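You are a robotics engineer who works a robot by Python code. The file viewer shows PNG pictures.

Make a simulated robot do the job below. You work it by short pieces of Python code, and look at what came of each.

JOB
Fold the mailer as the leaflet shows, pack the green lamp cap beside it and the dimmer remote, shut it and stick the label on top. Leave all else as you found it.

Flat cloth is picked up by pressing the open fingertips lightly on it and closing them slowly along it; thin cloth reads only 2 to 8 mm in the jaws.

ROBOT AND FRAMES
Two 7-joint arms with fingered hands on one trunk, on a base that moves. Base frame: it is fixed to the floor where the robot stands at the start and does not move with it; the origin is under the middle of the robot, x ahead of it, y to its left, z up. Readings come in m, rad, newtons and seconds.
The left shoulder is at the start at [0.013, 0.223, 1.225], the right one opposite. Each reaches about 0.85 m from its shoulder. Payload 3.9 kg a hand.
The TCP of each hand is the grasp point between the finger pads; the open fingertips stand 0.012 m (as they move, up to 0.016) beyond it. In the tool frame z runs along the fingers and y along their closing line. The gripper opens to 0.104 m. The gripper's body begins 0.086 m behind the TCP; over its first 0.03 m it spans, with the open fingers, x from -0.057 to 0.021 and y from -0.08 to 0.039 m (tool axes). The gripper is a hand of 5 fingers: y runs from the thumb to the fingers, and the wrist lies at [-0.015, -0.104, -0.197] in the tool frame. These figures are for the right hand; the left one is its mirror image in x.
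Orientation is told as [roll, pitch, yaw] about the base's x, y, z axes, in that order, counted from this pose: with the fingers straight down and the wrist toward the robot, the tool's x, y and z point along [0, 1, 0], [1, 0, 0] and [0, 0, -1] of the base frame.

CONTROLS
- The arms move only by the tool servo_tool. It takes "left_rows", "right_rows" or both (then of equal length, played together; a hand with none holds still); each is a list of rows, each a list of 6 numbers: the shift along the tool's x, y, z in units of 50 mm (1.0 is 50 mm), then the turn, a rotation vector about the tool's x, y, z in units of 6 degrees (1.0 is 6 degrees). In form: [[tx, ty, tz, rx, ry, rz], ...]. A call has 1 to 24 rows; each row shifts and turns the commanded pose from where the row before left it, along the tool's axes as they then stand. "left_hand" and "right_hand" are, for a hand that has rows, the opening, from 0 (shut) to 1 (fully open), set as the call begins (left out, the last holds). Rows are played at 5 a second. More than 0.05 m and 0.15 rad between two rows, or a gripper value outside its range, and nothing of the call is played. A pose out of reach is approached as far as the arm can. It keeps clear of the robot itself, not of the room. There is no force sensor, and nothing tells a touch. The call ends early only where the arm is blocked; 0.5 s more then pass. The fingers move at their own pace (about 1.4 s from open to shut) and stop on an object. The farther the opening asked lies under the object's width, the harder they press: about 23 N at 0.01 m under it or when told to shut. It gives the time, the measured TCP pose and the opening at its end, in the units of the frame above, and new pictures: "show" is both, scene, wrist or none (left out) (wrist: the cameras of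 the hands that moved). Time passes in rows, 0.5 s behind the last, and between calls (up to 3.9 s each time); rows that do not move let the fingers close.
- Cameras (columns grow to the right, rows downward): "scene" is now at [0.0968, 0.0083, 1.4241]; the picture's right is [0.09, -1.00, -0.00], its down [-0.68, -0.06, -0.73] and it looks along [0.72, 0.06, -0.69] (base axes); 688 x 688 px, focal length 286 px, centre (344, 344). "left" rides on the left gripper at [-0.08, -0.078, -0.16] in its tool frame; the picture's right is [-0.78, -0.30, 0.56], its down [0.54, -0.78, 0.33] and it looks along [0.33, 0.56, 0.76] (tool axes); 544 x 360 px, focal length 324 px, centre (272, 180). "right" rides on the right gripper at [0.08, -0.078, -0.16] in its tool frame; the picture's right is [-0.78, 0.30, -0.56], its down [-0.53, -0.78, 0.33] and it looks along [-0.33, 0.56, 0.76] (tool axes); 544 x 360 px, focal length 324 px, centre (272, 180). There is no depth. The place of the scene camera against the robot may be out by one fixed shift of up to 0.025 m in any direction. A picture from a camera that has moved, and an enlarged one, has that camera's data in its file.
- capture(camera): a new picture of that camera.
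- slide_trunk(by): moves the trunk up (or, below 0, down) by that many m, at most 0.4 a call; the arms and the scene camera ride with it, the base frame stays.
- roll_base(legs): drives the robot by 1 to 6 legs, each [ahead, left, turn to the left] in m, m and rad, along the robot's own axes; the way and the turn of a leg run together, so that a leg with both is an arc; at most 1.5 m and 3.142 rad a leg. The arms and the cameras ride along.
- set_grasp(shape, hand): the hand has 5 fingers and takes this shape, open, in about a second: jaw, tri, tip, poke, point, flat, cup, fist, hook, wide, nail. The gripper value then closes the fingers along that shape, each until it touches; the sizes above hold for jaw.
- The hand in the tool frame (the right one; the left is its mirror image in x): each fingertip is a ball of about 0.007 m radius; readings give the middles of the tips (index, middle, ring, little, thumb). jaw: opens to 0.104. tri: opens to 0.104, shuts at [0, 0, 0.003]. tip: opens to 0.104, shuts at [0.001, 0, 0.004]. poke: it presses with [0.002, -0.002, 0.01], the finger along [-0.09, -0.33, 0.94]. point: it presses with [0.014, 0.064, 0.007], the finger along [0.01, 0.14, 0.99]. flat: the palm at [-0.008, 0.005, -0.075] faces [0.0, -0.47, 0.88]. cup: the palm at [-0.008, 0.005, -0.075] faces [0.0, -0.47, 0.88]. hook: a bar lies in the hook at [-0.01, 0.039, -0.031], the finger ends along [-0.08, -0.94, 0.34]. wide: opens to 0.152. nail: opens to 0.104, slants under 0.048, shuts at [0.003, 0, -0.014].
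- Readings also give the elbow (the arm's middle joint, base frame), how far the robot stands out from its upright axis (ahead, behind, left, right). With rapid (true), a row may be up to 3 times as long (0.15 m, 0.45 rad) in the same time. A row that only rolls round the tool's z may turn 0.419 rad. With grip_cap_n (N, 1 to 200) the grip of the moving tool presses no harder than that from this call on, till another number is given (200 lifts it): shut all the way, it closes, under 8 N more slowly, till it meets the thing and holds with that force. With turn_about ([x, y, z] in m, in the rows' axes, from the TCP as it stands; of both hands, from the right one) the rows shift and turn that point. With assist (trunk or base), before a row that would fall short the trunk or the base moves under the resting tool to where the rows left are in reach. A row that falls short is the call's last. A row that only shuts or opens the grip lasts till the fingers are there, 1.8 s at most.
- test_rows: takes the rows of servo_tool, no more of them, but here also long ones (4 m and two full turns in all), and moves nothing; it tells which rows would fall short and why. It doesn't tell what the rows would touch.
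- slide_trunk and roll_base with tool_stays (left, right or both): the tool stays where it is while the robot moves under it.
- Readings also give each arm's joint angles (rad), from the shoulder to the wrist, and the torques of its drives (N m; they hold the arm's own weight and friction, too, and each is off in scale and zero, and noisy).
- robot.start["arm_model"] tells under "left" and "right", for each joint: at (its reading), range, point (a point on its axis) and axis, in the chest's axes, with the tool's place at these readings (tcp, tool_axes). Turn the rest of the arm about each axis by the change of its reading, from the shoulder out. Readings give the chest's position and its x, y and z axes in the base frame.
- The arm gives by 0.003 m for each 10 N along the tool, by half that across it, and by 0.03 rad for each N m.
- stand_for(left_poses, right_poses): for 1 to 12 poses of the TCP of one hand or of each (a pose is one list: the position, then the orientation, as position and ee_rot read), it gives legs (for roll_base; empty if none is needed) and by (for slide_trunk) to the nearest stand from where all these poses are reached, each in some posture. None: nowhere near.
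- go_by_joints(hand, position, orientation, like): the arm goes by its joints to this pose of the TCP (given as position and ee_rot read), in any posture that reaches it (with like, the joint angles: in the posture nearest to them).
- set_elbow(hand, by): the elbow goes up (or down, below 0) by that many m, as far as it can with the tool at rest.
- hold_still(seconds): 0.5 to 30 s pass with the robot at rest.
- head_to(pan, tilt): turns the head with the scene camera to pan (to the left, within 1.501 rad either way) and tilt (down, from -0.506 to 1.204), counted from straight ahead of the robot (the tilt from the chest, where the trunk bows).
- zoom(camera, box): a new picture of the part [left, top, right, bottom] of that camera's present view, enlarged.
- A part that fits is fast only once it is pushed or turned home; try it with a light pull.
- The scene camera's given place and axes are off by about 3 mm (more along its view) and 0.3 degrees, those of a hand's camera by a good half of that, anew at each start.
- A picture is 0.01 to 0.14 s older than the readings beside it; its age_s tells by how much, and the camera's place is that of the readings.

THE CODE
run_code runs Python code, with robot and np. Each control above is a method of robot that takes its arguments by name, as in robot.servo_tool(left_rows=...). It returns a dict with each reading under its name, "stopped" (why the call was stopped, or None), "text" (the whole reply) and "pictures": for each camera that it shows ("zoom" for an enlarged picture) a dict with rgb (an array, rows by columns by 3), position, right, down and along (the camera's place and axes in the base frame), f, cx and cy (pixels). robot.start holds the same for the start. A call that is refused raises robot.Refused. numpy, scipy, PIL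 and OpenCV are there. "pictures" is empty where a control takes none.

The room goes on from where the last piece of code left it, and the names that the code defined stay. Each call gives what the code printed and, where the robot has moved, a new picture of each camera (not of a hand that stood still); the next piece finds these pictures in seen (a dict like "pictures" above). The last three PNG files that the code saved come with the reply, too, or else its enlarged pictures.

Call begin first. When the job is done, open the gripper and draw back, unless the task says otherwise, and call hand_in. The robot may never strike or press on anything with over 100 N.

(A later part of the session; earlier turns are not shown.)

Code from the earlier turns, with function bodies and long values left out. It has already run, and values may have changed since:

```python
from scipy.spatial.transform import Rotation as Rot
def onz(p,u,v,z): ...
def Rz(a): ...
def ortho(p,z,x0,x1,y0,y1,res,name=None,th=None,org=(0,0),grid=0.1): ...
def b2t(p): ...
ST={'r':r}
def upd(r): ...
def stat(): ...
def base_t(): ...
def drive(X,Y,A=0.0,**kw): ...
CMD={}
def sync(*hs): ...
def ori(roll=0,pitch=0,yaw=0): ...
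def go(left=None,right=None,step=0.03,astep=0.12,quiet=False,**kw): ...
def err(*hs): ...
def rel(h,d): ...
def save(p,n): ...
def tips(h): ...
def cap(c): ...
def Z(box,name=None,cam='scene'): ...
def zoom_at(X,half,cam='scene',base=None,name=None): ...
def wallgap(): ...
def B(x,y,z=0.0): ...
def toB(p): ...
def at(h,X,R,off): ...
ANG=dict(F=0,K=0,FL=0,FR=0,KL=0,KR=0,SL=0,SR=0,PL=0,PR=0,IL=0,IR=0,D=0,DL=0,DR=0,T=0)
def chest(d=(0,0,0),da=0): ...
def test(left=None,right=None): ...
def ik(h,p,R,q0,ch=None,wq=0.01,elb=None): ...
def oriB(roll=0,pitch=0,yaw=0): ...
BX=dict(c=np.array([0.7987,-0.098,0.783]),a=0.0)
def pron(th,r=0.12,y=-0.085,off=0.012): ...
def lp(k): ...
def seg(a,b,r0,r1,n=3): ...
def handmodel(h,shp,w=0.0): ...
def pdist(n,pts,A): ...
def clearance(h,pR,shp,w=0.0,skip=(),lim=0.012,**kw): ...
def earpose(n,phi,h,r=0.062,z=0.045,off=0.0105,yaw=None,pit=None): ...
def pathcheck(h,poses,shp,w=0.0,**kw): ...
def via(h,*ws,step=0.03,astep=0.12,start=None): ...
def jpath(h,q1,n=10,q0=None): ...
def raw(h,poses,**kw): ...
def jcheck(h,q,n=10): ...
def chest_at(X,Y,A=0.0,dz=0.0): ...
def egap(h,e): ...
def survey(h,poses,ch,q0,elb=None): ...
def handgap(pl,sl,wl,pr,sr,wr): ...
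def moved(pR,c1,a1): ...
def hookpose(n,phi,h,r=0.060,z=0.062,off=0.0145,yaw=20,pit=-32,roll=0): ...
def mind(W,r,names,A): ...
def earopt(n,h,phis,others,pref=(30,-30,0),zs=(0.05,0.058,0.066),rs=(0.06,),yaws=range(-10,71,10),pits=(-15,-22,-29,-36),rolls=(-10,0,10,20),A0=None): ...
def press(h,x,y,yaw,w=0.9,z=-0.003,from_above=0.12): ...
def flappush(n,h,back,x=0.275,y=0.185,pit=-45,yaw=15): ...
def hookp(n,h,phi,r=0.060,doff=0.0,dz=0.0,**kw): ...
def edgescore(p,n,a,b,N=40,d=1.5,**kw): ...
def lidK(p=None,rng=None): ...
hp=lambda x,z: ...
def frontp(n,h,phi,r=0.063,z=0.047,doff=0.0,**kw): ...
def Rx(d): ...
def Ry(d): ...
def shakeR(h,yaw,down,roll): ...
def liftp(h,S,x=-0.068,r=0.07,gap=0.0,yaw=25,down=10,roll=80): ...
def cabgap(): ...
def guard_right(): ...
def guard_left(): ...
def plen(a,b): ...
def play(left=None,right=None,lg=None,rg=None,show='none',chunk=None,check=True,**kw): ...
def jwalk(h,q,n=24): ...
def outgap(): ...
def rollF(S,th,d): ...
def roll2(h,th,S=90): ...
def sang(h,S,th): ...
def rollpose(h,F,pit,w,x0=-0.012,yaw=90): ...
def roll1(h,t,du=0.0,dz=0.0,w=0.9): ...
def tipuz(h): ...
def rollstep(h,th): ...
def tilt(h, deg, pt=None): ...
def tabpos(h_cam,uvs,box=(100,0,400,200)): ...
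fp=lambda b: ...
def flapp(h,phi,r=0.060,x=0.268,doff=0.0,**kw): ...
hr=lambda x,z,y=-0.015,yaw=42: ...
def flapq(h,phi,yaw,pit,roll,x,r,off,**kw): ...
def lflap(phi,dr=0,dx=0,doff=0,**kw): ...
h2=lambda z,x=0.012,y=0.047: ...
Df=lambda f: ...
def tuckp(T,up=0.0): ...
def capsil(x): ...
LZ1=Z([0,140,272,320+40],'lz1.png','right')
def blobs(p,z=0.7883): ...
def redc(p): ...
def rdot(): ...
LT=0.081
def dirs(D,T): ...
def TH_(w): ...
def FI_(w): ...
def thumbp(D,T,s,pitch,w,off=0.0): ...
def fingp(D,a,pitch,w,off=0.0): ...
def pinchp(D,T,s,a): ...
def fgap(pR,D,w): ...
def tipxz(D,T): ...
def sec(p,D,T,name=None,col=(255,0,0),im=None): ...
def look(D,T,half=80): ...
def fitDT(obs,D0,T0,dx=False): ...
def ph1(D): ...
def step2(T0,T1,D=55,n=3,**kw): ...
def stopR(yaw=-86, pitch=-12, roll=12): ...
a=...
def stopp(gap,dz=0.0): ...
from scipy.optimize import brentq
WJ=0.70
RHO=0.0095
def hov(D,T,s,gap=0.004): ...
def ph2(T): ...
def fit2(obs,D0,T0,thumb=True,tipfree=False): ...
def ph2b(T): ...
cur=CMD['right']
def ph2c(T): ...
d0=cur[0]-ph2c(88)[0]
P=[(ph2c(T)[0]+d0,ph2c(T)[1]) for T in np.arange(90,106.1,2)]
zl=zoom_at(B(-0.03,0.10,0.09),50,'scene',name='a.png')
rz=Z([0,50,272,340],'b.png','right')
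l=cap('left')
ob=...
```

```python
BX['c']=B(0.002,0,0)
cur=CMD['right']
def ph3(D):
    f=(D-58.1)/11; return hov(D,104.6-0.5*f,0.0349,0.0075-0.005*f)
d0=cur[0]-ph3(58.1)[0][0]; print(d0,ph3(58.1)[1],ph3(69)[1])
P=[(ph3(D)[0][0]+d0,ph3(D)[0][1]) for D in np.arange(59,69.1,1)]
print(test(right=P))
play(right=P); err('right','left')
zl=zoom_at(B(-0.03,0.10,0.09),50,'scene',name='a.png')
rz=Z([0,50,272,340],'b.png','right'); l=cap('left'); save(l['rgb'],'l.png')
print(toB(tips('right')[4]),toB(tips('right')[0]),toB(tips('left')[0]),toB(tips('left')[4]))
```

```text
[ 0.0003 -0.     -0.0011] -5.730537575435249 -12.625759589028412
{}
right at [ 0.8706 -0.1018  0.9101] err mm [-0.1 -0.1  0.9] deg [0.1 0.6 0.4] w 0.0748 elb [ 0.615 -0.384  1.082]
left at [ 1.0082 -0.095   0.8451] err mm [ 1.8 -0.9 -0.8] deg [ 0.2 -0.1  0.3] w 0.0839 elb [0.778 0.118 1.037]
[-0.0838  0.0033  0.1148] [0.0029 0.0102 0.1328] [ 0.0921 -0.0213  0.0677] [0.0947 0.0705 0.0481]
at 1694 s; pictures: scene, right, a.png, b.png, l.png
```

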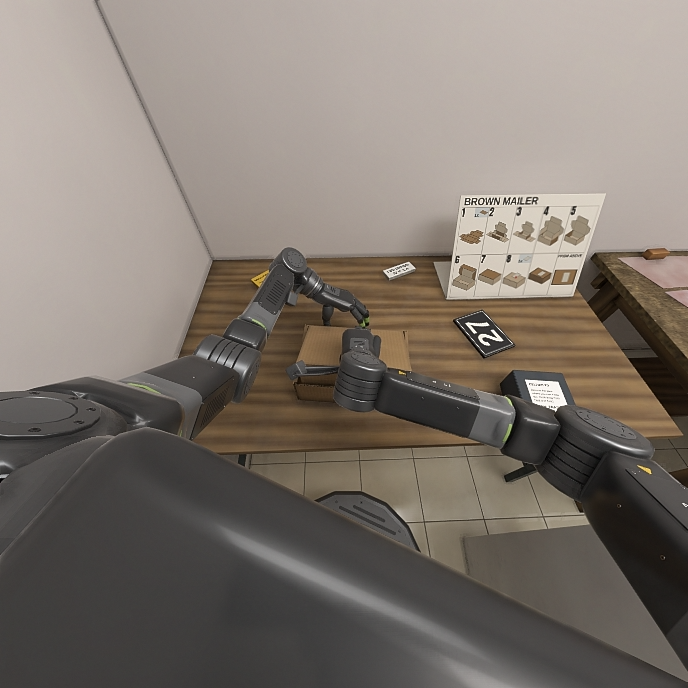

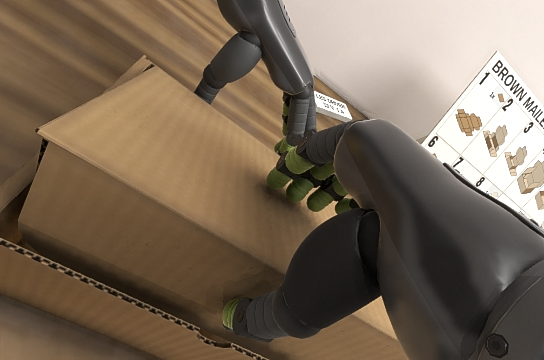

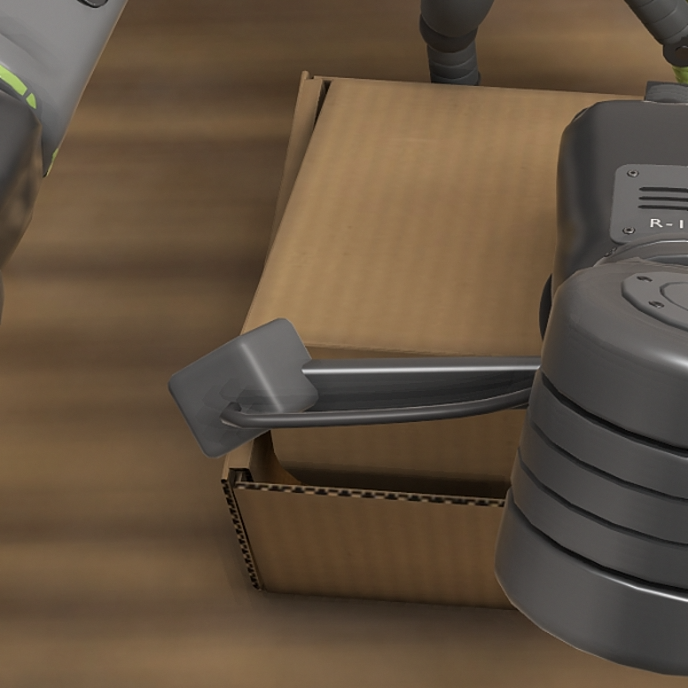

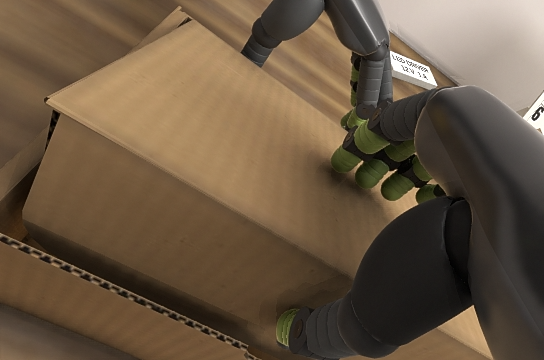

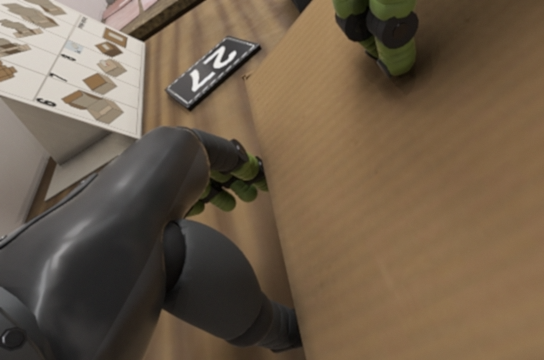

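```python
cur=CMD['right']; g0,a0=fgap(cur,69,WJ); print(g0,a0)
def Tw(D):
    return brentq(lambda T: tipxz(D,T)[0]+0.086+1e-6*T,70,120)
def ph4(D):
    pi=np.interp(D,[69,71,76,90],[-12.6,-12,-2,8]); a=a0-0.004+0.0075*np.radians((D-69)+(pi+12.6))
    return fingp(D,a,pi,WJ)
def thgap(p,D):
    T=Tw(D); C,u,n,t,m=dirs(D,T); X=toB(p[0]+p[1]@TH_(WJ))[[0,2]]; s=np.clip((X-C)@t,0,LT)
    return round(T,1),round(np.linalg.norm(X-C-s*t)-RHO,4),round(np.linalg.norm(X-np.array([-0.089,0.087]))-RHO,4)
for D in (70,71,73,76,80,84,88,90,92): print(D,thgap(ph4(D),D))
P=via('right',ph4(70),step=0.002)+[ph4(D) for D in np.arange(71,84.1,1)]
print(test(right=P))
play(right=P); err('right','left')
z,r=look(84,Tw(84),90)
```

```text
0.0016 0.0734
70 (98.8, np.float64(0.001), np.float64(0.0149))
71 (98.5, np.float64(0.0014), np.float64(0.0137))
73 (97.8, np.float64(0.0034), np.float64(0.0163))
76 (96.5, np.float64(0.0049), np.float64(0.0204))
80 (94.2, np.float64(0.0049), np.float64(0.0182))
84 (91.4, np.float64(0.0062), np.float64(0.016))
88 (88.0, np.float64(0.0119), np.float64(0.0137))
90 (86.1, np.float64(0.0158), np.float64(0.0125))
92 (84.0, np.float64(0.0181), np.float64(0.0093))
{}
right at [ 0.8618 -0.1018  0.8952] err mm [-0.5 -1.1 -1.1] deg [-0.2 -0.1  0.1] w 0.0731 elb [ 0.622 -0.373  1.09 ]
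left at [ 1.0079 -0.0951  0.845 ] err mm [ 1.5 -1.  -0.9] deg [ 0.2 -0.1  0.1] w 0.0835 elb [0.778 0.117 1.042]
at 1698 s; pictures: scene, right, w.png, w2.png
```

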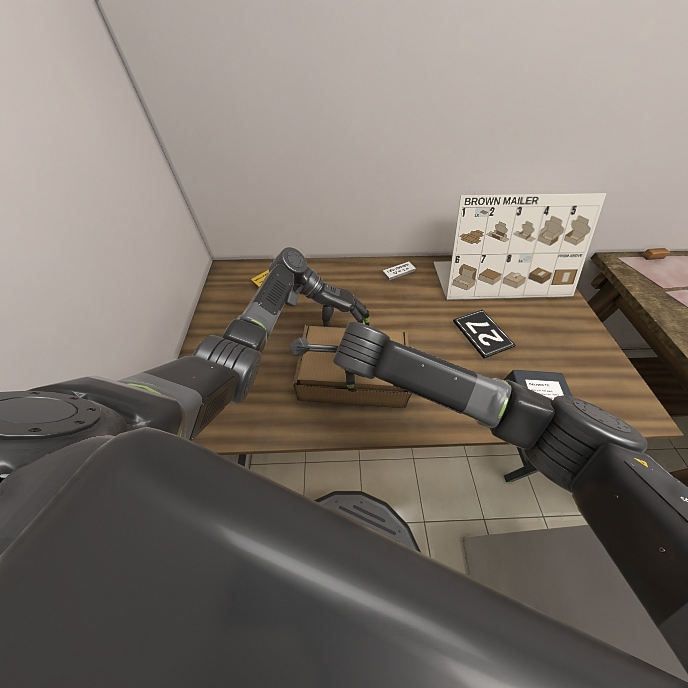

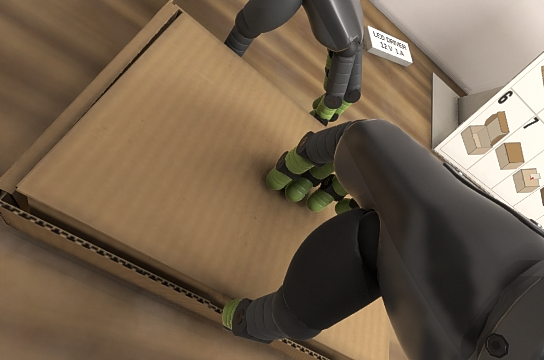

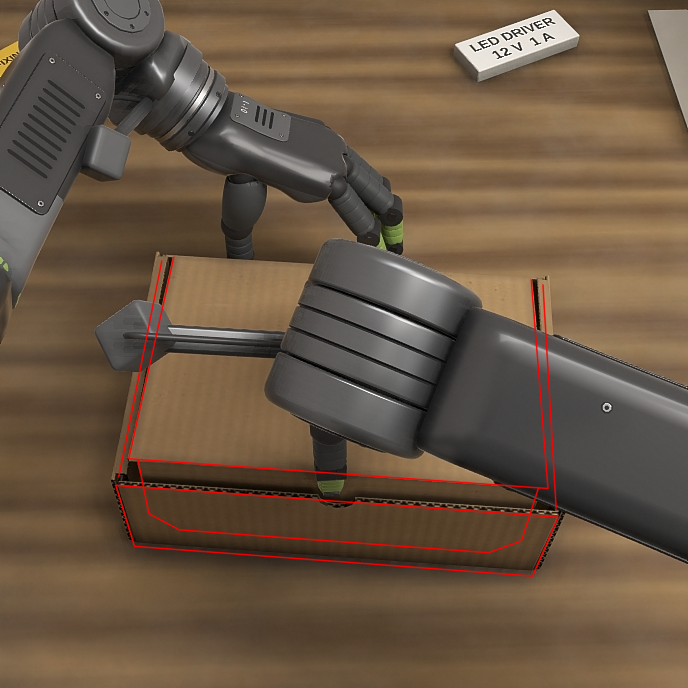

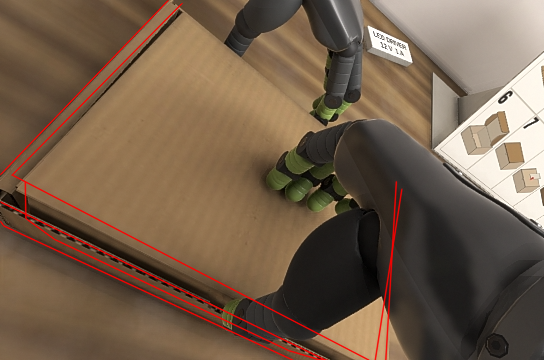

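```python
P=[ph4(D) for D in np.arange(85,91.1,1)]
play(right=P); err('right','left'); print(toB(tips('right')[0]),toB(tips('right')[1]),toB(tips('right')[4]))
upd(robot.hold_still(seconds=6))
ra=cap('right'); sec(ra,91,Tw(91),'a.png')
go(right=rel('right',(0,0,0.012)),step=0.002)
rb=cap('right'); sec(rb,90,Tw(90),'b.png')
l=cap('left'); save(l['rgb'],'l.png')
```

```text
right at [ 0.8636 -0.102   0.8874] err mm [ 0.8 -1.2 -0.4] deg [-0.3  0.   0. ] w 0.0731 elb [ 0.629 -0.372  1.103]
left at [ 1.0079 -0.095   0.845 ] err mm [ 1.5 -0.9 -0.9] deg [ 0.2 -0.1  0.1] w 0.0836 elb [0.776 0.118 1.039]
[-0.0048  0.0091  0.0945] [-0.004  -0.0084  0.0947] [-0.0923  0.0025  0.1078]
right at [ 0.8629 -0.1023  0.8994] err mm [ 0.2 -1.5 -0.4] deg [-0.2  0.   0. ] w 0.073 elb [ 0.636 -0.37   1.11 ]
at 1707 s; pictures: scene, right, a.png, b.png, l.png
```

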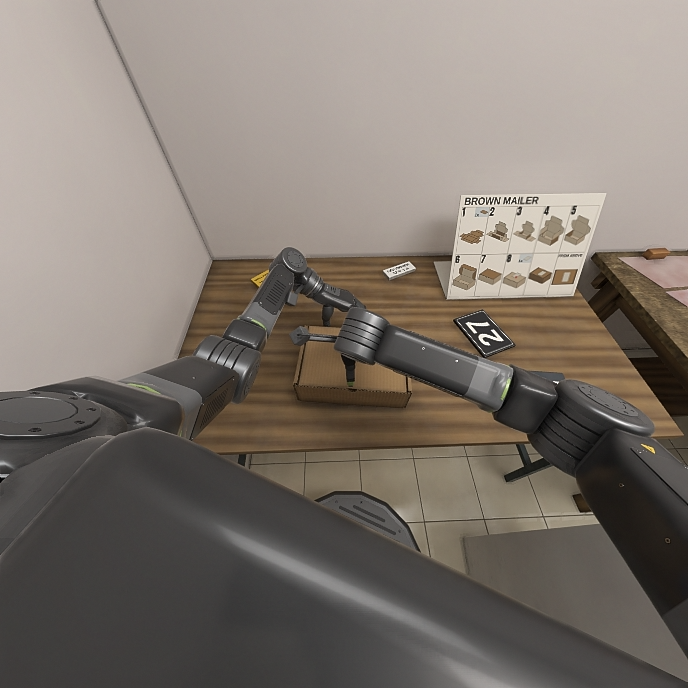

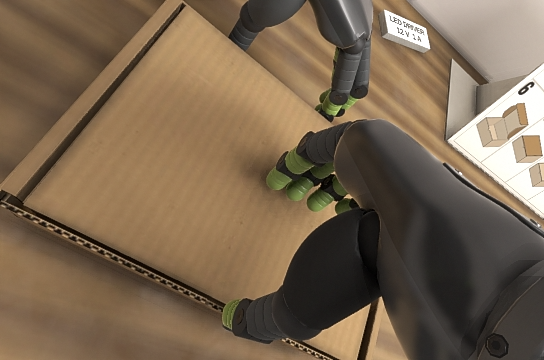

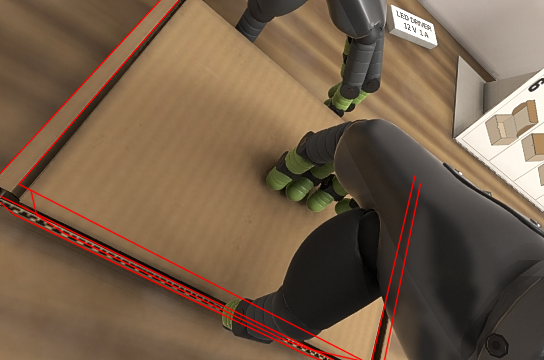

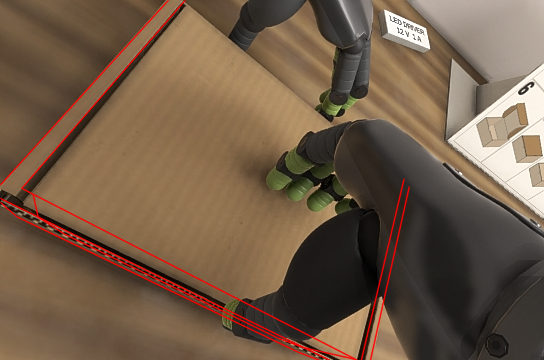

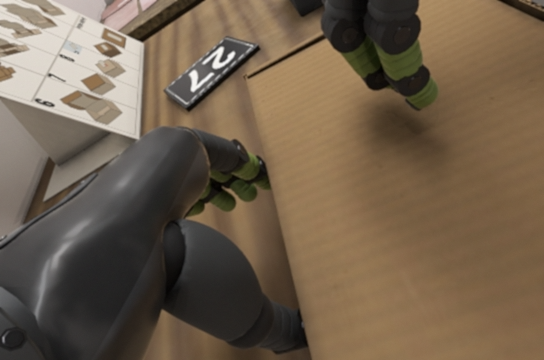

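```python
go(right=(B(-0.06,-0.03,0.17),oriB(0,-10,0)),step=0.015)
go(left=stopp(0.02,0.0),step=0.008)
w1=(np.array([1.07,0.04,0.93]),ori(0,-14,-55)); w0=(np.array([1.09,0.12,0.95]),ori(0,-15,-25))
P=via('left',stopp(0.03,0.05),w1,w0,step=0.015,astep=0.08); play(left=P,lg=0.3); err('left'); print(wallgap())
RS1=cap('right')
go(right=(B(-0.04,-0.22,0.19),oriB(0,-15,0)),step=0.015); print(cabgap())
RS2=cap('right')
s=cap('scene'); z=zoom_at(B(0,0,0.06),72,'scene',base=s,name='z.png'); save(RS1['rgb'],'a.png'); save(RS2['rgb'],'b.png')
```

```text
right at [ 0.8471 -0.1342  0.9522] err mm [-0.  -1.  -0.8] deg [ 0.3  0.2 -0.1] w 0.073 elb [ 0.618 -0.425  1.111]
left at [ 1.0355 -0.0989  0.8422] err mm [ 1.6 -1.7 -1.7] deg [0.1 0.  0.1] w 0.0854 elb [0.81  0.099 1.069]
left at [1.0902 0.1201 0.9491] err mm [ 0.2  0.1 -0.9] deg [-0.1 -0.1 -0.2] w 0.0285 elb [0.679 0.199 0.988]
0.12051150400080657
right at [ 0.8469 -0.3263  0.9727] err mm [ 0.8 -2.  -0.3] deg [-0.   0.1 -0.1] w 0.073 elb [ 0.512 -0.567  1.16 ]
0.14550000000000002
at 1722 s; pictures: scene, right, left, z.png, a.png, b.png
```

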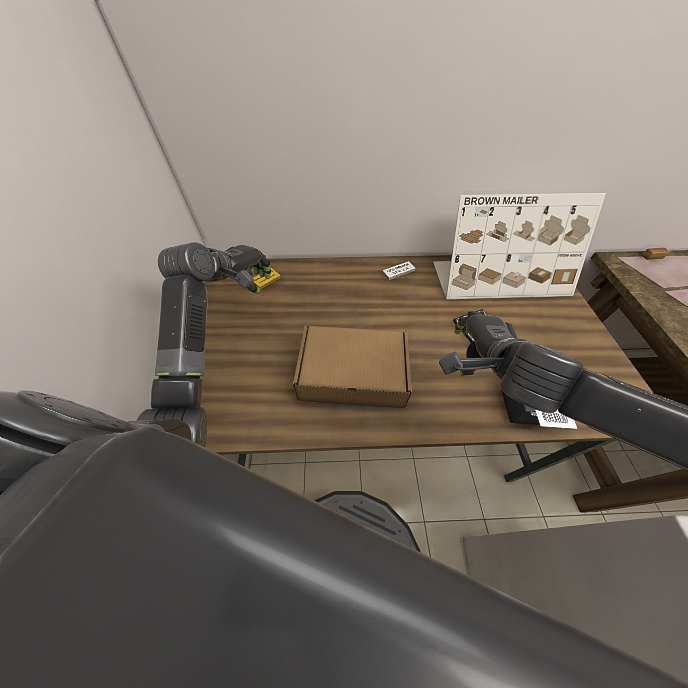

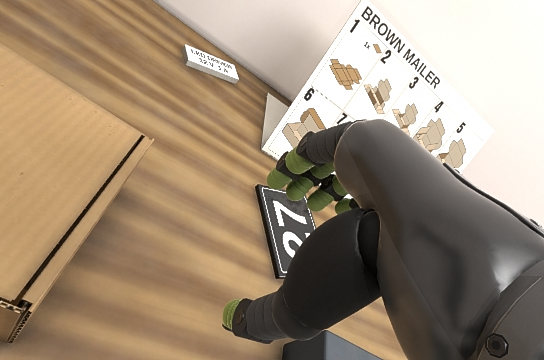

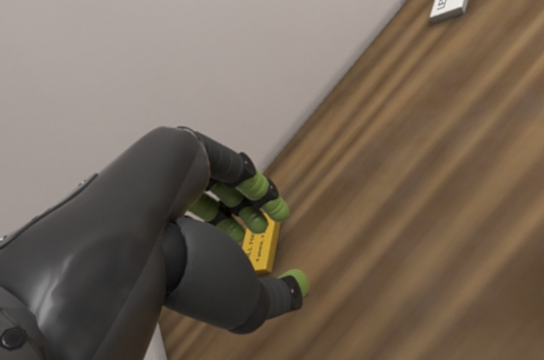

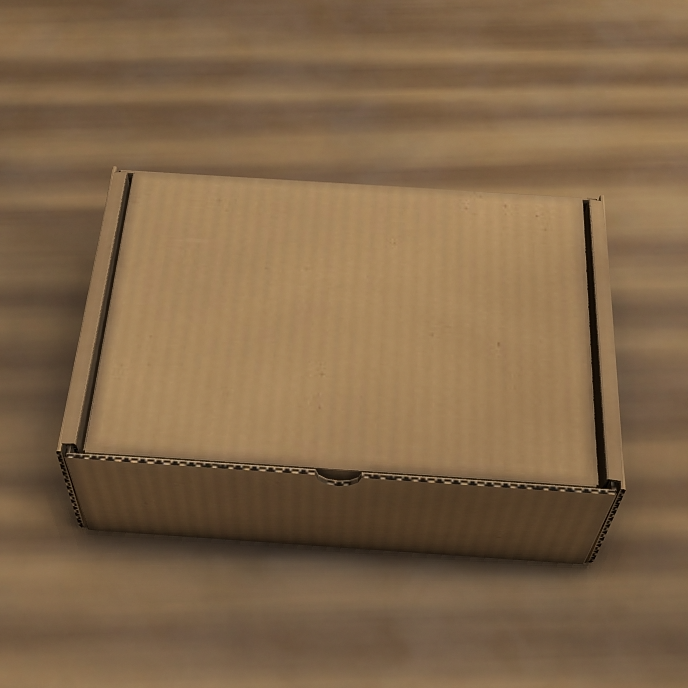

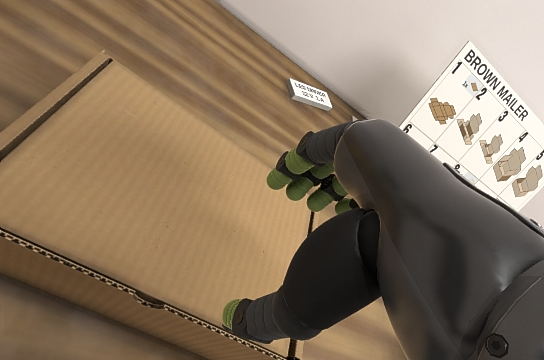

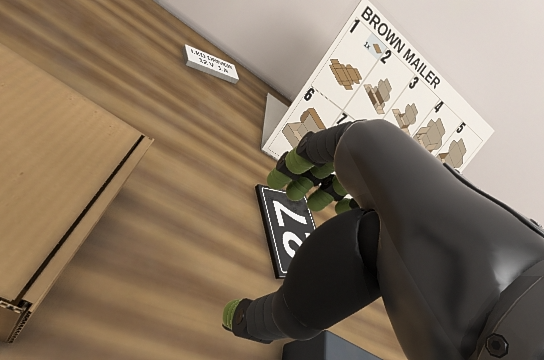

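```python
ANG['D']=90.5; ANG['T']=86
for u,v in ((150,67),(266,145),(133,343)):
    print(b2t(onz(LZ1,u,v,0.853)))
ortho(LZ1,0.853,0.68,0.90,-0.66,-0.46,0.0004,'o.png',grid=0.02)
def campose(pR,h='right'):
    sg=1 if h=='right' else -1
    p,R=pR; A=np.array([[-0.78,0.30*sg,-0.56*sg],[-0.53*sg,-0.78,0.33],[-0.33*sg,0.56,0.76]])
    return p+R@np.array([0.08*sg,-0.078,-0.16]),(R@A.T)
def pix(pR,X,h='right'):
    o,A=campose(pR,h); d=A.T@(np.array(X)-o); return (np.array([272,180])+324*d[:2]/d[2]).round(0),round(d[2],3)
LN=np.array([0.725,-0.55,0.853])
for yaw,pitch,p in ((-60,-40,(0.83,-0.44,0.89)),(-80,-50,(0.80,-0.44,0.87)),(-90,-55,(0.78,-0.43,0.85)),(-100,-55,(0.74,-0.43,0.85)),(-110,-50,(0.70,-0.44,0.86))):
    pR=(np.array(p),ori(0,pitch,yaw)); print(yaw,pitch,campose(pR)[0].round(3),pix(pR,LN),clearance('right',pR,'jaw',0.7,lim=0.04)); survey('right',[pR],chest(),ST['r']['right_joint angles'])
```

```text
[ 0.8414 -0.5161  0.853 ]
[ 0.8328 -0.592   0.853 ]
[ 0.7191 -0.5799  0.853 ]
-60 -40 [ 0.818 -0.259  0.962] (array([364., 319.]), np.float64(0.287)) {}
[ 0.84  0.4  -1.64  1.63 -0.38 -1.88  1.95] 0.0 0.0 elb [ 0.529 -0.489  1.069] gap 0.066 wr [ 0.714 -0.268  0.974]
-80 -50 [ 0.849 -0.256  0.913] (array([309., 256.]), np.float64(0.313)) {'F': (23, (-15, -104, -197)), 'D': (20, (85, -82, -166)), 'T': (31, (-15, -104, -197)), 'FR': (24, (85, -82, -166)), 'SR': (18, (85, -82, -166)), 'PR': (15, (85, -82, -166)), 'IR': (20, (85, -82, -166)), 'DR': (21, (85, -82, -166))}
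[ 0.46  0.13 -1.15  1.29 -0.96 -1.96  1.79] 0.0 0.0 elb [ 0.496 -0.381  0.988] gap 0.108 wr [ 0.747 -0.228  0.917]
-90 -55 [ 0.86  -0.254  0.878] (array([278., 220.]), np.float64(0.323)) {'F': (-8, (-15, -104, -197)), 'D': (-6, (85, -82, -166)), 'T': (0, (-15, -104, -197)), 'FR': (-11, (85, -82, -166)), 'KR': (19, (85, -82, -166)), 'SR': (-18, (85, -82, -166)), 'PR': (-17, (85, -82, -166)), 'IR': (-10, (85, -82, -166)), 'DR': (-8, (85, -82, -166)), 'table': 24}
[ 0.36 -0.07 -0.91  1.01 -1.24 -1.96  1.85] 0.0 0.0 elb [ 0.498 -0.313  0.977] gap 0.174 wr [ 0.765 -0.209  0.878]
-100 -55 [ 0.849 -0.271  0.878] (array([228., 188.]), np.float64(0.304)) {'F': (-7, (-15, -104, -197)), 'D': (4, (-15, -104, -197)), 'T': (1, (-15, -104, -197)), 'FR': (-1, (-15, -104, -197)), 'KR': (31, (85, -82, -166)), 'SR': (-2, (85, -82, -166)), 'PR': (1, (85, -82, -166)), 'IR': (2, (-15, -104, -197)), 'DR': (10, (85, -82, -166)), 'table': 24}
[ 0.25 -0.18 -0.63  1.02 -1.5  -1.96  1.82] 0.0 0.0 elb [ 0.482 -0.271  0.97 ] gap 0.215 wr [ 0.764 -0.209  0.878]
-110 -50 [ 0.834 -0.305  0.903] (array([175., 160.]), np.float64(0.261)) {'F': (6, (-15, -104, -197)), 'D': (15, (-15, -104, -197)), 'T': (15, (-15, -104, -197)), 'FR': (10, (-15, -104, -197)), 'SR': (8, (-15, -104, -197)), 'PR': (10, (-15, -104, -197)), 'IR': (12, (-15, -104, -197)), 'DR': (22, (-15, -104, -197)), 'table': 37}
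[ 0.16 -0.23 -0.43  1.19 -1.6  -1.96  1.74] 0.0 0.0 elb [ 0.464 -0.247  0.967] gap 0.238 wr [ 0.761 -0.23   0.907]
at 1722 s; pictures: o.png
```

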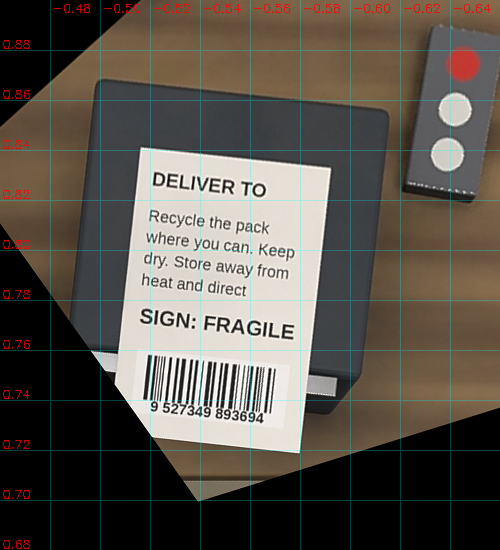

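```python
def lookpose(cam,X,uv,up_roll,h='right'):
    # hand pose whose camera sits at cam and sees X at pixel uv; spin about the sight line by up_roll
    sg=1 if h=='right' else -1
    A=np.array([[-0.78,0.30*sg,-0.56*sg],[-0.53*sg,-0.78,0.33],[-0.33*sg,0.56,0.76]])
    dt=A.T@np.array([(uv[0]-272)/324,(uv[1]-180)/324,1]); dt/=np.linalg.norm(dt)
    dw=np.array(X)-np.array(cam); dw/=np.linalg.norm(dw)
    R0=Rot.align_vectors([dw],[dt])[0].as_matrix()
    R=Rot.from_rotvec(dw*np.radians(up_roll)).as_matrix()@R0
    return np.array(cam)-R@np.array([0.08*sg,-0.078,-0.16]),R
res=[]
for cam_ in ((0.60,-0.40,0.92),(0.66,-0.36,0.90),(0.62,-0.42,0.96)):
  for uv in ((130,250),(150,120),(120,180)):
    for sp in range(0,360,20):
        pR=lookpose(cam_,LN,uv,sp)
        cl=clearance('right',pR,'jaw',0.5,lim=0.03)
        if cl: continue
        P_,rr=handmodel('right','jaw',0.5); W=pR[0]+P_@pR[1].T
        dc=(np.linalg.norm(np.maximum(0,np.stack([W[:,0]-0.55,W[:,1]+0.563,W[:,2]-0.95],1)),axis=1)-rr).min()
        dl=(np.linalg.norm(np.maximum(0,np.maximum(np.array([0.715,-0.59,0.84])-W,W-np.array([0.85,-0.50,0.86]))),axis=1)-rr).min()
        if dc<0.04 or dl<0.03: continue
        q,e,ea,pts=ik('right',pR[0],pR[1],ST['r']['right_joint angles'],chest())
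        if e<0.002 and ea<0.02 and egap('right',pts[3])>0.05: res.append((np.abs(q-ST['r']['right_joint angles']).sum(),cam_,uv,sp,q.round(2),pR[0].round(3),pts[3].round(2)))
for x_ in sorted(res,key=lambda a:a[0])[:12]: print(x_)
```

```text
(np.float64(1.6710197758877618), (0.62, -0.42, 0.96), (150, 120), 60, array([ 0.96,  1.18, -1.76,  2.11, -0.21, -1.36,  1.24]), array([ 0.665, -0.602,  0.907]), array([ 0.35, -0.61,  1.19]))
(np.float64(1.78338382980263), (0.62, -0.42, 0.96), (120, 180), 20, array([ 1.01,  1.16, -1.78,  2.1 , -0.34, -1.22,  1.06]), array([ 0.71 , -0.591,  0.931]), array([ 0.36, -0.61,  1.19]))
(np.float64(1.835729857091658), (0.62, -0.42, 0.96), (150, 120), 40, array([ 1.09,  1.11, -1.82,  2.1 , -0.13, -1.37,  0.88]), array([ 0.689, -0.6  ,  0.927]), array([ 0.38, -0.61,  1.2 ]))
(np.float64(1.8902898206779435), (0.62, -0.42, 0.96), (120, 180), 0, array([ 1.15,  1.08, -1.86,  2.09, -0.2 , -1.19,  0.7 ]), array([ 0.735, -0.576,  0.938]), array([ 0.39, -0.61,  1.2 ]))
(np.float64(1.9060432170522439), (0.62, -0.42, 0.96), (130, 250), 0, array([ 0.94,  1.19, -1.74,  2.05, -0.53, -1.03,  1.33]), array([ 0.73 , -0.577,  0.924]), array([ 0.34, -0.61,  1.19]))
(np.float64(1.9993629606231886), (0.62, -0.42, 0.96), (130, 250), 340, array([ 1.07,  1.13, -1.79,  2.05, -0.31, -0.95,  0.9 ]), array([ 0.75 , -0.561,  0.924]), array([ 0.37, -0.61,  1.2 ]))
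(np.float64(1.9999406803896553), (0.62, -0.42, 0.96), (120, 180), 40, array([ 0.9 ,  1.19, -1.75,  2.09, -0.45, -1.29,  1.45]), array([ 0.685, -0.599,  0.917]), array([ 0.34, -0.61,  1.19]))
(np.float64(2.137896906414177), (0.62, -0.42, 0.96), (150, 120), 20, array([ 1.22,  1.01, -1.93,  2.08, -0.05, -1.39,  0.56]), array([ 0.716, -0.589,  0.941]), array([ 0.41, -0.61,  1.21]))
(np.float64(2.2123569357339354), (0.6, -0.4, 0.92), (130, 250), 340, array([ 0.97,  1.09, -1.89,  2.08, -0.7 , -1.21,  1.04]), array([ 0.732, -0.543,  0.931]), array([ 0.37, -0.61,  1.18]))
(np.float64(2.2147461247929727), (0.6, -0.4, 0.92), (130, 250), 320, array([ 1.11,  0.99, -1.98,  2.08, -0.47, -1.19,  0.66]), array([ 0.75 , -0.525,  0.923]), array([ 0.41, -0.61,  1.18]))
(np.float64(2.2192029091778567), (0.62, -0.42, 0.96), (120, 180), 340, array([ 1.3 ,  0.96, -2.01,  2.05, -0.05, -1.2 ,  0.4 ]), array([ 0.758, -0.556,  0.936]), array([ 0.44, -0.61,  1.21]))
(np.float64(2.2661141446582076), (0.62, -0.42, 0.96), (130, 250), 320, array([ 1.23,  1.03, -1.93,  2.02, -0.08, -0.95,  0.53]), array([ 0.766, -0.542,  0.917]), array([ 0.41, -0.61,  1.21]))
at 1722 s; pictures: none, as the robot has not moved
```

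```python
def armcab(pts):
    # gap of upper arm, forearm and wrist to the cabinet and the table edge
    S=[a+(b-a)*t for a,b in ((pts[1],pts[3]),(pts[3],pts[5])) for t in np.linspace(0,1,8)]
    W=np.array(S); dc=np.linalg.norm(np.maximum(0,np.stack([W[:,0]-0.55,W[:,1]+0.563,W[:,2]-0.95],1)),axis=1).min()-0.062
    dt=np.linalg.norm(np.maximum(0,np.stack([0.713-W[:,0],W[:,2]-0.78,0.74-W[:,2]],1)),axis=1).min()-0.06
    return round(dc,3),round(dt,3)
pick=(np.array([0.734,-0.543,0.853]),ori(0,-88,-22)); pre=(pick[0]-0.05*pick[1][:,2],pick[1])
Rrel=Rz(np.radians(-6.3)).T@pick[1]
place=(B(-0.045,0,0.12),Rz(BX['a'])@Ry(16)@Rrel)
for Xb,Yb,A,dz in ((0.30,-0.085,0,0),(0.30,-0.085,0,-0.1),(0.25,-0.085,0,-0.1),(0.35,-0.085,-25,0),(0.35,-0.085,-25,-0.1),(0.30,-0.085,-25,-0.1),(0.38,-0.085,-25,-0.1),(0.32,-0.04,-15,-0.1)):
    ch=chest_at(Xb,Yb,np.radians(A),dz); print(Xb,Yb,A,dz)
    q=np.array([0.1,0.2,0.0,1.2,0.0,0.9,0.0])
    for pR in (pre,pick,place):
        q,e,ea,pts=ik('right',pR[0],pR[1],q,ch); print('  ',q.round(2),round(e,3),round(ea,2),'elb',pts[3].round(2),'wr',pts[5].round(3),armcab(pts))
```

```text
0.3 -0.085 0 0
   [-0.14  0.16  0.29  1.    0.21  1.26  0.03] 0.0 0.0 elb [ 0.29 -0.37  0.95] wr [ 0.496 -0.463  0.757] (np.float64(0.038), np.float64(0.157))
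   [0.03 0.21 0.27 0.8  0.2  1.28 0.05] 0.0 0.0 elb [ 0.34 -0.38  0.96] wr [ 0.542 -0.482  0.756] (np.float64(0.019), np.float64(0.111))
   [ 0.31 -0.35 -0.38  0.77  0.74  1.13 -1.02] 0.0 0.0 elb [ 0.42 -0.19  0.99] wr [ 0.654 -0.042  0.864] (np.float64(0.3), np.float64(0.042))
0.3 -0.085 0 -0.1
   [-0.3   0.1   0.38  1.52  0.2   0.9   0.02] 0.0 0.0 elb [ 0.23 -0.35  0.86] wr [ 0.496 -0.463  0.757] (np.float64(0.038), np.float64(0.157))
   [-0.16  0.16  0.36  1.39  0.19  0.88  0.02] 0.0 0.0 elb [ 0.28 -0.37  0.86] wr [ 0.542 -0.482  0.756] (np.float64(0.019), np.float64(0.111))
   [ 0.2  -0.35 -0.42  1.25  0.9   0.89 -1.36] 0.0 0.0 elb [ 0.39 -0.19  0.88] wr [ 0.654 -0.042  0.864] (np.float64(0.261), np.float64(0.042))
0.25 -0.085 0 -0.1
   [-0.16  0.12  0.35  1.42  0.19  0.87 -0.01] 0.0 0.0 elb [ 0.23 -0.35  0.85] wr [ 0.496 -0.463  0.757] (np.float64(0.038), np.float64(0.157))
   [-0.01  0.18  0.33  1.25  0.18  0.88 -0.  ] 0.0 0.0 elb [ 0.28 -0.37  0.86] wr [ 0.542 -0.482  0.756] (np.float64(0.019), np.float64(0.111))
   [ 0.38 -0.35 -0.38  1.03  0.93  0.92 -1.3 ] 0.0 0.0 elb [ 0.39 -0.19  0.9 ] wr [ 0.654 -0.042  0.864] (np.float64(0.263), np.float64(0.042))
0.35 -0.085 -25 0
   [ 0.1   0.12 -0.03  0.83  0.04  1.26  0.11] 0.0 0.0 elb [ 0.3  -0.35  0.96] wr [ 0.496 -0.463  0.757] (np.float64(0.038), np.float64(0.157))
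   [ 0.31  0.1  -0.04  0.52  0.03  1.35  0.11] 0.0 0.0 elb [ 0.36 -0.37  0.97] wr [ 0.542 -0.482  0.756] (np.float64(0.019), np.float64(0.111))
   [ 0.54 -0.35 -1.56  0.68  1.69  1.36 -1.08] 0.006 0.03 elb [ 0.46 -0.24  1.02] wr [ 0.648 -0.051  0.871] (np.float64(0.27), np.float64(0.051))
0.35 -0.085 -25 -0.1
   [-0.09  0.15 -0.01  1.4   0.08  0.87  0.09] 0.0 0.0 elb [ 0.24 -0.33  0.85] wr [ 0.496 -0.463  0.757] (np.float64(0.038), np.float64(0.157))
   [ 0.07  0.14 -0.03  1.23  0.07  0.88  0.09] 0.0 0.0 elb [ 0.29 -0.35  0.86] wr [ 0.542 -0.482  0.756] (np.float64(0.019), np.float64(0.111))
   [ 0.29 -0.35 -1.03  1.1   1.22  1.02 -1.4 ] 0.0 0.0 elb [ 0.41 -0.22  0.89] wr [ 0.654 -0.042  0.864] (np.float64(0.258), np.float64(0.042))
0.3 -0.085 -25 -0.1
   [ 0.05  0.11 -0.04  1.27  0.06  0.87  0.06] 0.0 0.0 elb [ 0.24 -0.34  0.85] wr [ 0.496 -0.463  0.757] (np.float64(0.038), np.float64(0.157))
   [ 0.22  0.1  -0.05  1.05  0.05  0.91  0.07] 0.0 0.0 elb [ 0.29 -0.36  0.86] wr [ 0.542 -0.482  0.756] (np.float64(0.019), np.float64(0.111))
   [ 0.74 -0.35 -1.56  0.86  1.91  1.33 -1.29] 0.002 0.01 elb [ 0.46 -0.26  0.96] wr [ 0.652 -0.046  0.865] (np.float64(0.239), np.float64(0.045))
0.38 -0.085 -25 -0.1
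   [-0.17  0.18  0.01  1.47  0.09  0.88  0.11] 0.0 0.0 elb [ 0.24 -0.33  0.86] wr [ 0.496 -0.463  0.757] (np.float64(0.038), np.float64(0.157))
   [-0.01  0.17 -0.01  1.32  0.08  0.88  0.11] 0.0 0.0 elb [ 0.29 -0.35  0.85] wr [ 0.542 -0.482  0.756] (np.float64(0.019), np.float64(0.111))
   [ 0.12 -0.35 -0.93  1.23  1.04  0.92 -1.4 ] 0.0 0.0 elb [ 0.39 -0.2   0.88] wr [ 0.654 -0.042  0.864] (np.float64(0.265), np.float64(0.042))
0.32 -0.04 -15 -0.1
   [-0.1   0.22  0.16  1.35  0.15  0.89  0.11] 0.0 0.0 elb [ 0.24 -0.33  0.86] wr [ 0.496 -0.463  0.757] (np.float64(0.038), np.float64(0.157))
   [0.07 0.24 0.13 1.17 0.13 0.91 0.12] 0.0 0.0 elb [ 0.29 -0.35  0.86] wr [ 0.542 -0.482  0.756] (np.float64(0.019), np.float64(0.111))
   [ 0.18 -0.35 -0.58  1.23  0.91  0.79 -1.3 ] 0.0 0.0 elb [ 0.38 -0.16  0.88] wr [ 0.654 -0.042  0.864] (np.float64(0.299), np.float64(0.042))
at 1722 s; pictures: none, as the robot has not moved
```

```python
def fitbox(z,pts):
    # top outer corners of the side walls: front-left, front-right, back-right, back-left
    M=[(-0.089,0.135),(-0.089,-0.135),(0.089,-0.135),(0.089,0.135)]
    Q=np.array([b2t(onz(z,u,v,0.872))[:2] for u,v in pts]); M=np.array(M)
    c=Q.mean(0); H=(Q-c).T@M; a=np.arctan2(H[1,0]-H[0,1],H[0,0]+H[1,1]); print('c',c.round(4),'a %.4f'%a,'size',np.linalg.norm(Q[0]-Q[1]).round(4),np.linalg.norm(Q[1]-Q[2]).round(4)); return c,a
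c_,a_=fitbox(z,[(58,451),(624,489),(602,197),(114,167)]); print(BX)
Rp=ori(-15,-10,-10)
PT=np.array([-0.004,0,0.004])
pp=lambda X: at('left',X,Rp,PT)
s0=B(-0.068,0.165,0.04)
P=via('left',pp(B(0.0,0.20,0.14)),pp(s0+np.array([0,0,0.07])),pp(s0),step=0.015,astep=0.08)
print(pathcheck('left',P,'jaw',0.0,lim=0.04),test(left=P))
play(left=P,lg=0.02); err('left'); print(wallgap())
```

```text
c [ 0.9113 -0.1105] a -0.1057 size 0.2701 0.1754
{'c': array([ 0.9101, -0.11  ,  0.783 ]), 'a': -0.11}
{'FL': 21, 'SL': 18, 'PL': 21, 'F': 32, 'D': 33, 'IL': 27, 'DL': 30, 'table': 33} {}
left at [0.8608 0.0658 0.824 ] err mm [-0.2 -0.5 -1.8] deg [-0.1  0.   0.2] w 0.0004 elb [0.448 0.238 0.996]
0.08195961596425327
at 1730 s; pictures: scene, left
```

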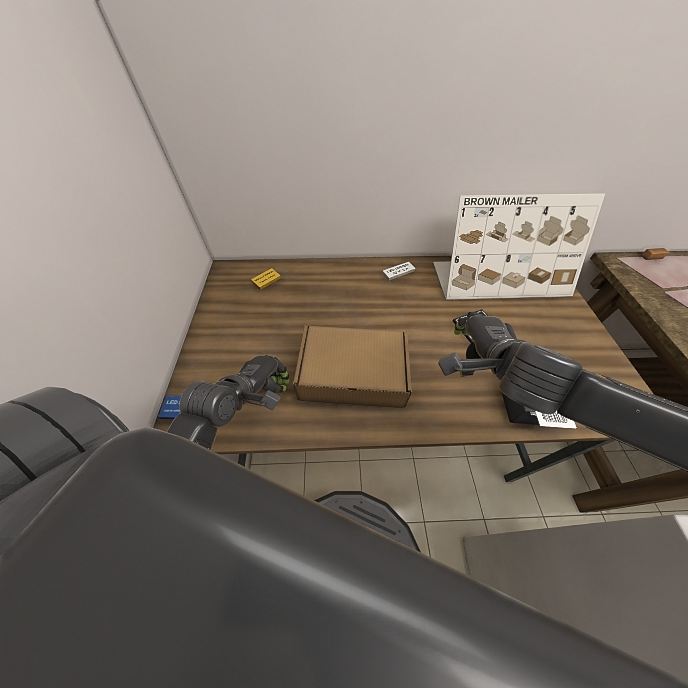

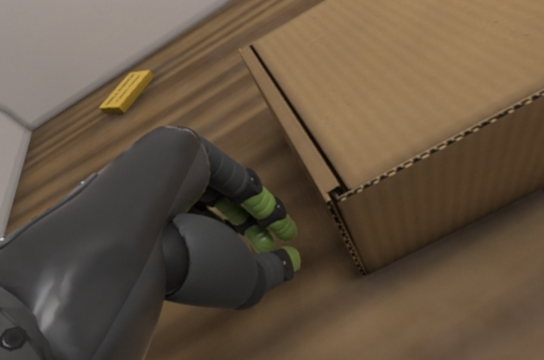

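```python
def arcp(th,gap=0.0):
    v=Rz(np.radians(th))@np.array([-0.176,0.1455+gap,0])
    return at('left',B(0.108+v[0],v[1],0.04),Rz(np.radians(th*0.6))@Rp,PT)
P=via('left',arcp(0),step=0.005)+[arcp(t) for t in np.arange(1.25,28.1,1.25)]
print(test(left=P))
play(left=P); err('left'); print(wallgap())
go(left=arcp(27.5,0.02),step=0.008)
s=cap('scene'); z=zoom_at(B(0,-0.05,0.06),85,'scene',base=s,name='z.png')
```

```text
{}
left at [ 0.8011 -0.0469  0.8242] err mm [ 1.4 -1.8 -1.6] deg [-0.1  0.1 -0. ] w 0.001 elb [0.443 0.217 0.985]
0.10283006788226579
left at [ 0.7919 -0.0265  0.8251] err mm [-0.5 -0.1 -0.7] deg [-0.1  0.1 -0. ] w 0.0015 elb [0.438 0.241 1.001]
at 1738 s; pictures: scene, left, z.png
```

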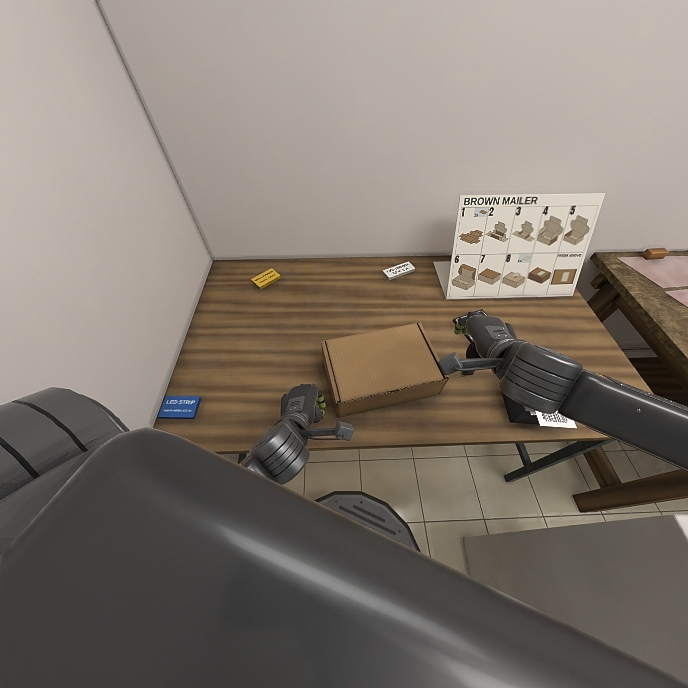

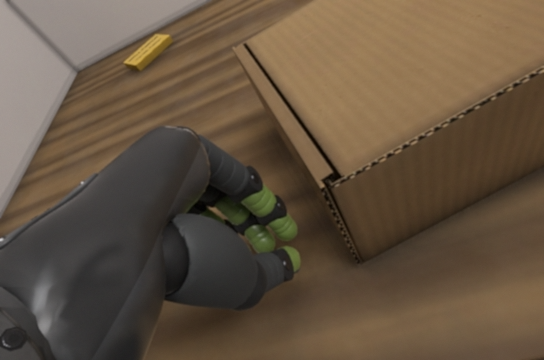

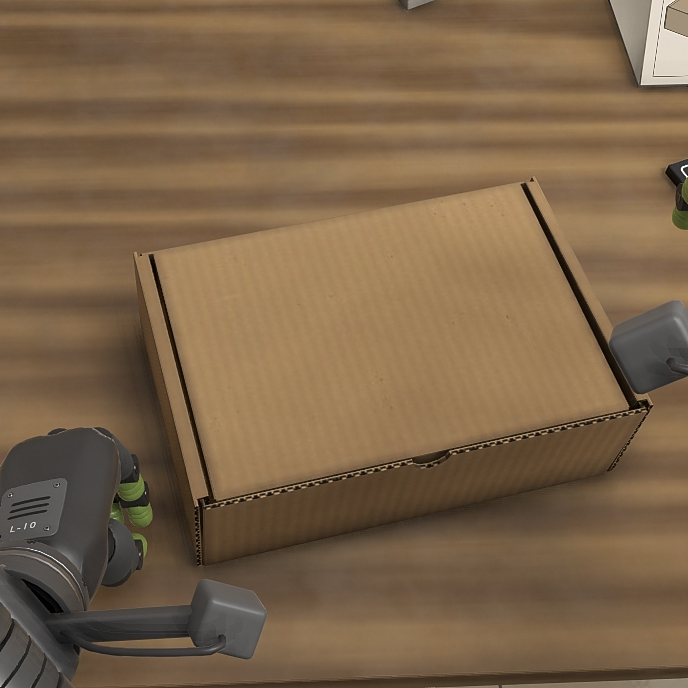

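```python
c_,a_=fitbox(z,[(195,506),(653,404),(535,178),(135,254)])
BX['c']=np.array([c_[0],c_[1],0.783]); BX['a']=a_
P=via('left',rel('left',(0,0.015,0.10)),(np.array([0.90,0.01,0.95]),ori(0,-15,-10)),(np.array([1.0,0.0,0.96]),ori(0,-15,-20)),step=0.02)
print(pathcheck('left',P,'jaw',0.0,lim=0.04)); play(left=P); err('left')
if wallgap()<0.12: upd(robot.set_elbow(hand='left',by=-0.05))
print(wallgap())
x,y,a=base_t(); drive(0.33,-0.085,a); sync('left','right'); print(wallgap(),cabgap())
x,y,a=base_t(); upd(robot.roll_base(legs=[[0.0,0.0,float(np.radians(-10)-a)]])); sync('left','right')
upd(robot.head_to(pan=-0.15,tilt=0.9)); stat(); print(wallgap(),cabgap())
```

```text
c [ 0.9013 -0.18  ] a 0.2043 size 0.2708 0.1748
{'F': 34, 'D': 39, 'FL': 25, 'SL': 22, 'PL': 28, 'IL': 32, 'DL': 36}
{'left hand would fall short': 'row 6 (row 6: joint 4 at its end (1 is at the shoulder); short by 0.013 m and 0.0 rad; another posture of the arm reaches the last pose; with assist the robot looks for a place from which the rows are in reach)'}
Traceback (most recent call last):
  File "code289", line 4, in <module>
    print(pathcheck('left',P,'jaw',0.0,lim=0.04)); play(left=P); err('left')
                                                   ~~~~^^^^^^^^
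  File "code160", line 19, in play
    if bad: print(bad); raise RuntimeError('would fall short')
                        ^^^^^^^^^^^^^^^^^^^^^^^^^^^^^^^^^^^^^^
RuntimeError: would fall short
at 1738 s; pictures: scene
```

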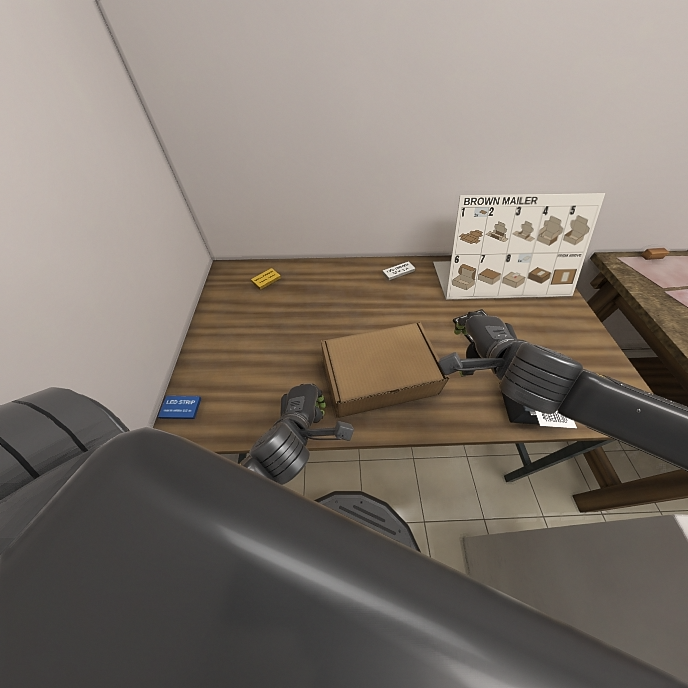

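```python
P=via('left',(np.array([0.85,0.03,0.85]),ori(-12,-10,0)),(np.array([0.92,0.04,0.92]),ori(0,-12,-10)),(np.array([1.0,0.0,0.96]),ori(0,-15,-20)),step=0.02)
print(pathcheck('left',P,'jaw',0.0,lim=0.04)); play(left=P); err('left')
if wallgap()<0.12: upd(robot.set_elbow(hand='left',by=-0.05))
print(wallgap())
x,y,a=base_t(); drive(0.33,-0.085,a); sync('left','right'); print(wallgap(),cabgap())
x,y,a=base_t(); upd(robot.roll_base(legs=[[0.0,0.0,float(np.radians(-10)-a)]])); sync('left','right')
upd(robot.head_to(pan=-0.15,tilt=0.9)); stat(); print(wallgap(),cabgap())
```

```text
{'FL': 32, 'SL': 29, 'PL': 34, 'IL': 38, 'table': 38}
left elbow gap 0.066 -> 0.069
left elbow gap 0.054 -> 0.084
left elbow gap 0.057 -> 0.153
left at [ 0.9993 -0.0019  0.958 ] err mm [-0.7 -1.9 -2. ] deg [-0.   0.1  0.3] w 0.0015 elb [0.644 0.227 0.985]
0.17065396759029283
0.17091124881775235 0.14380547830832693
left p [0.8384 0.1367 0.9574] rpy [ -0.1 -15.1  -5. ] w 0.0015 jaw elb [0.433 0.187 0.956] q [0.079, 0.185, 0.182, 2.103, 0.197, -1.295, 0.012]
right p [ 0.7729 -0.2157  0.9727] rpy [ -0.1 -15.    8.5] w 0.073 jaw elb [ 0.509 -0.535  1.157] q [1.119, 0.658, -1.539, 2.068, 0.274, -1.171, 1.297]
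base [ 0.3318 -0.0899] -0.177 chest [ 0.3021 -0.0815  1.2766] t 1755.7 out [0.524, 0.3, 0.37, 0.47] trunk [-0.391, 0.0]
0.13333237529960856 0.1448485919373006
at 1756 s; pictures: scene, right, left
```

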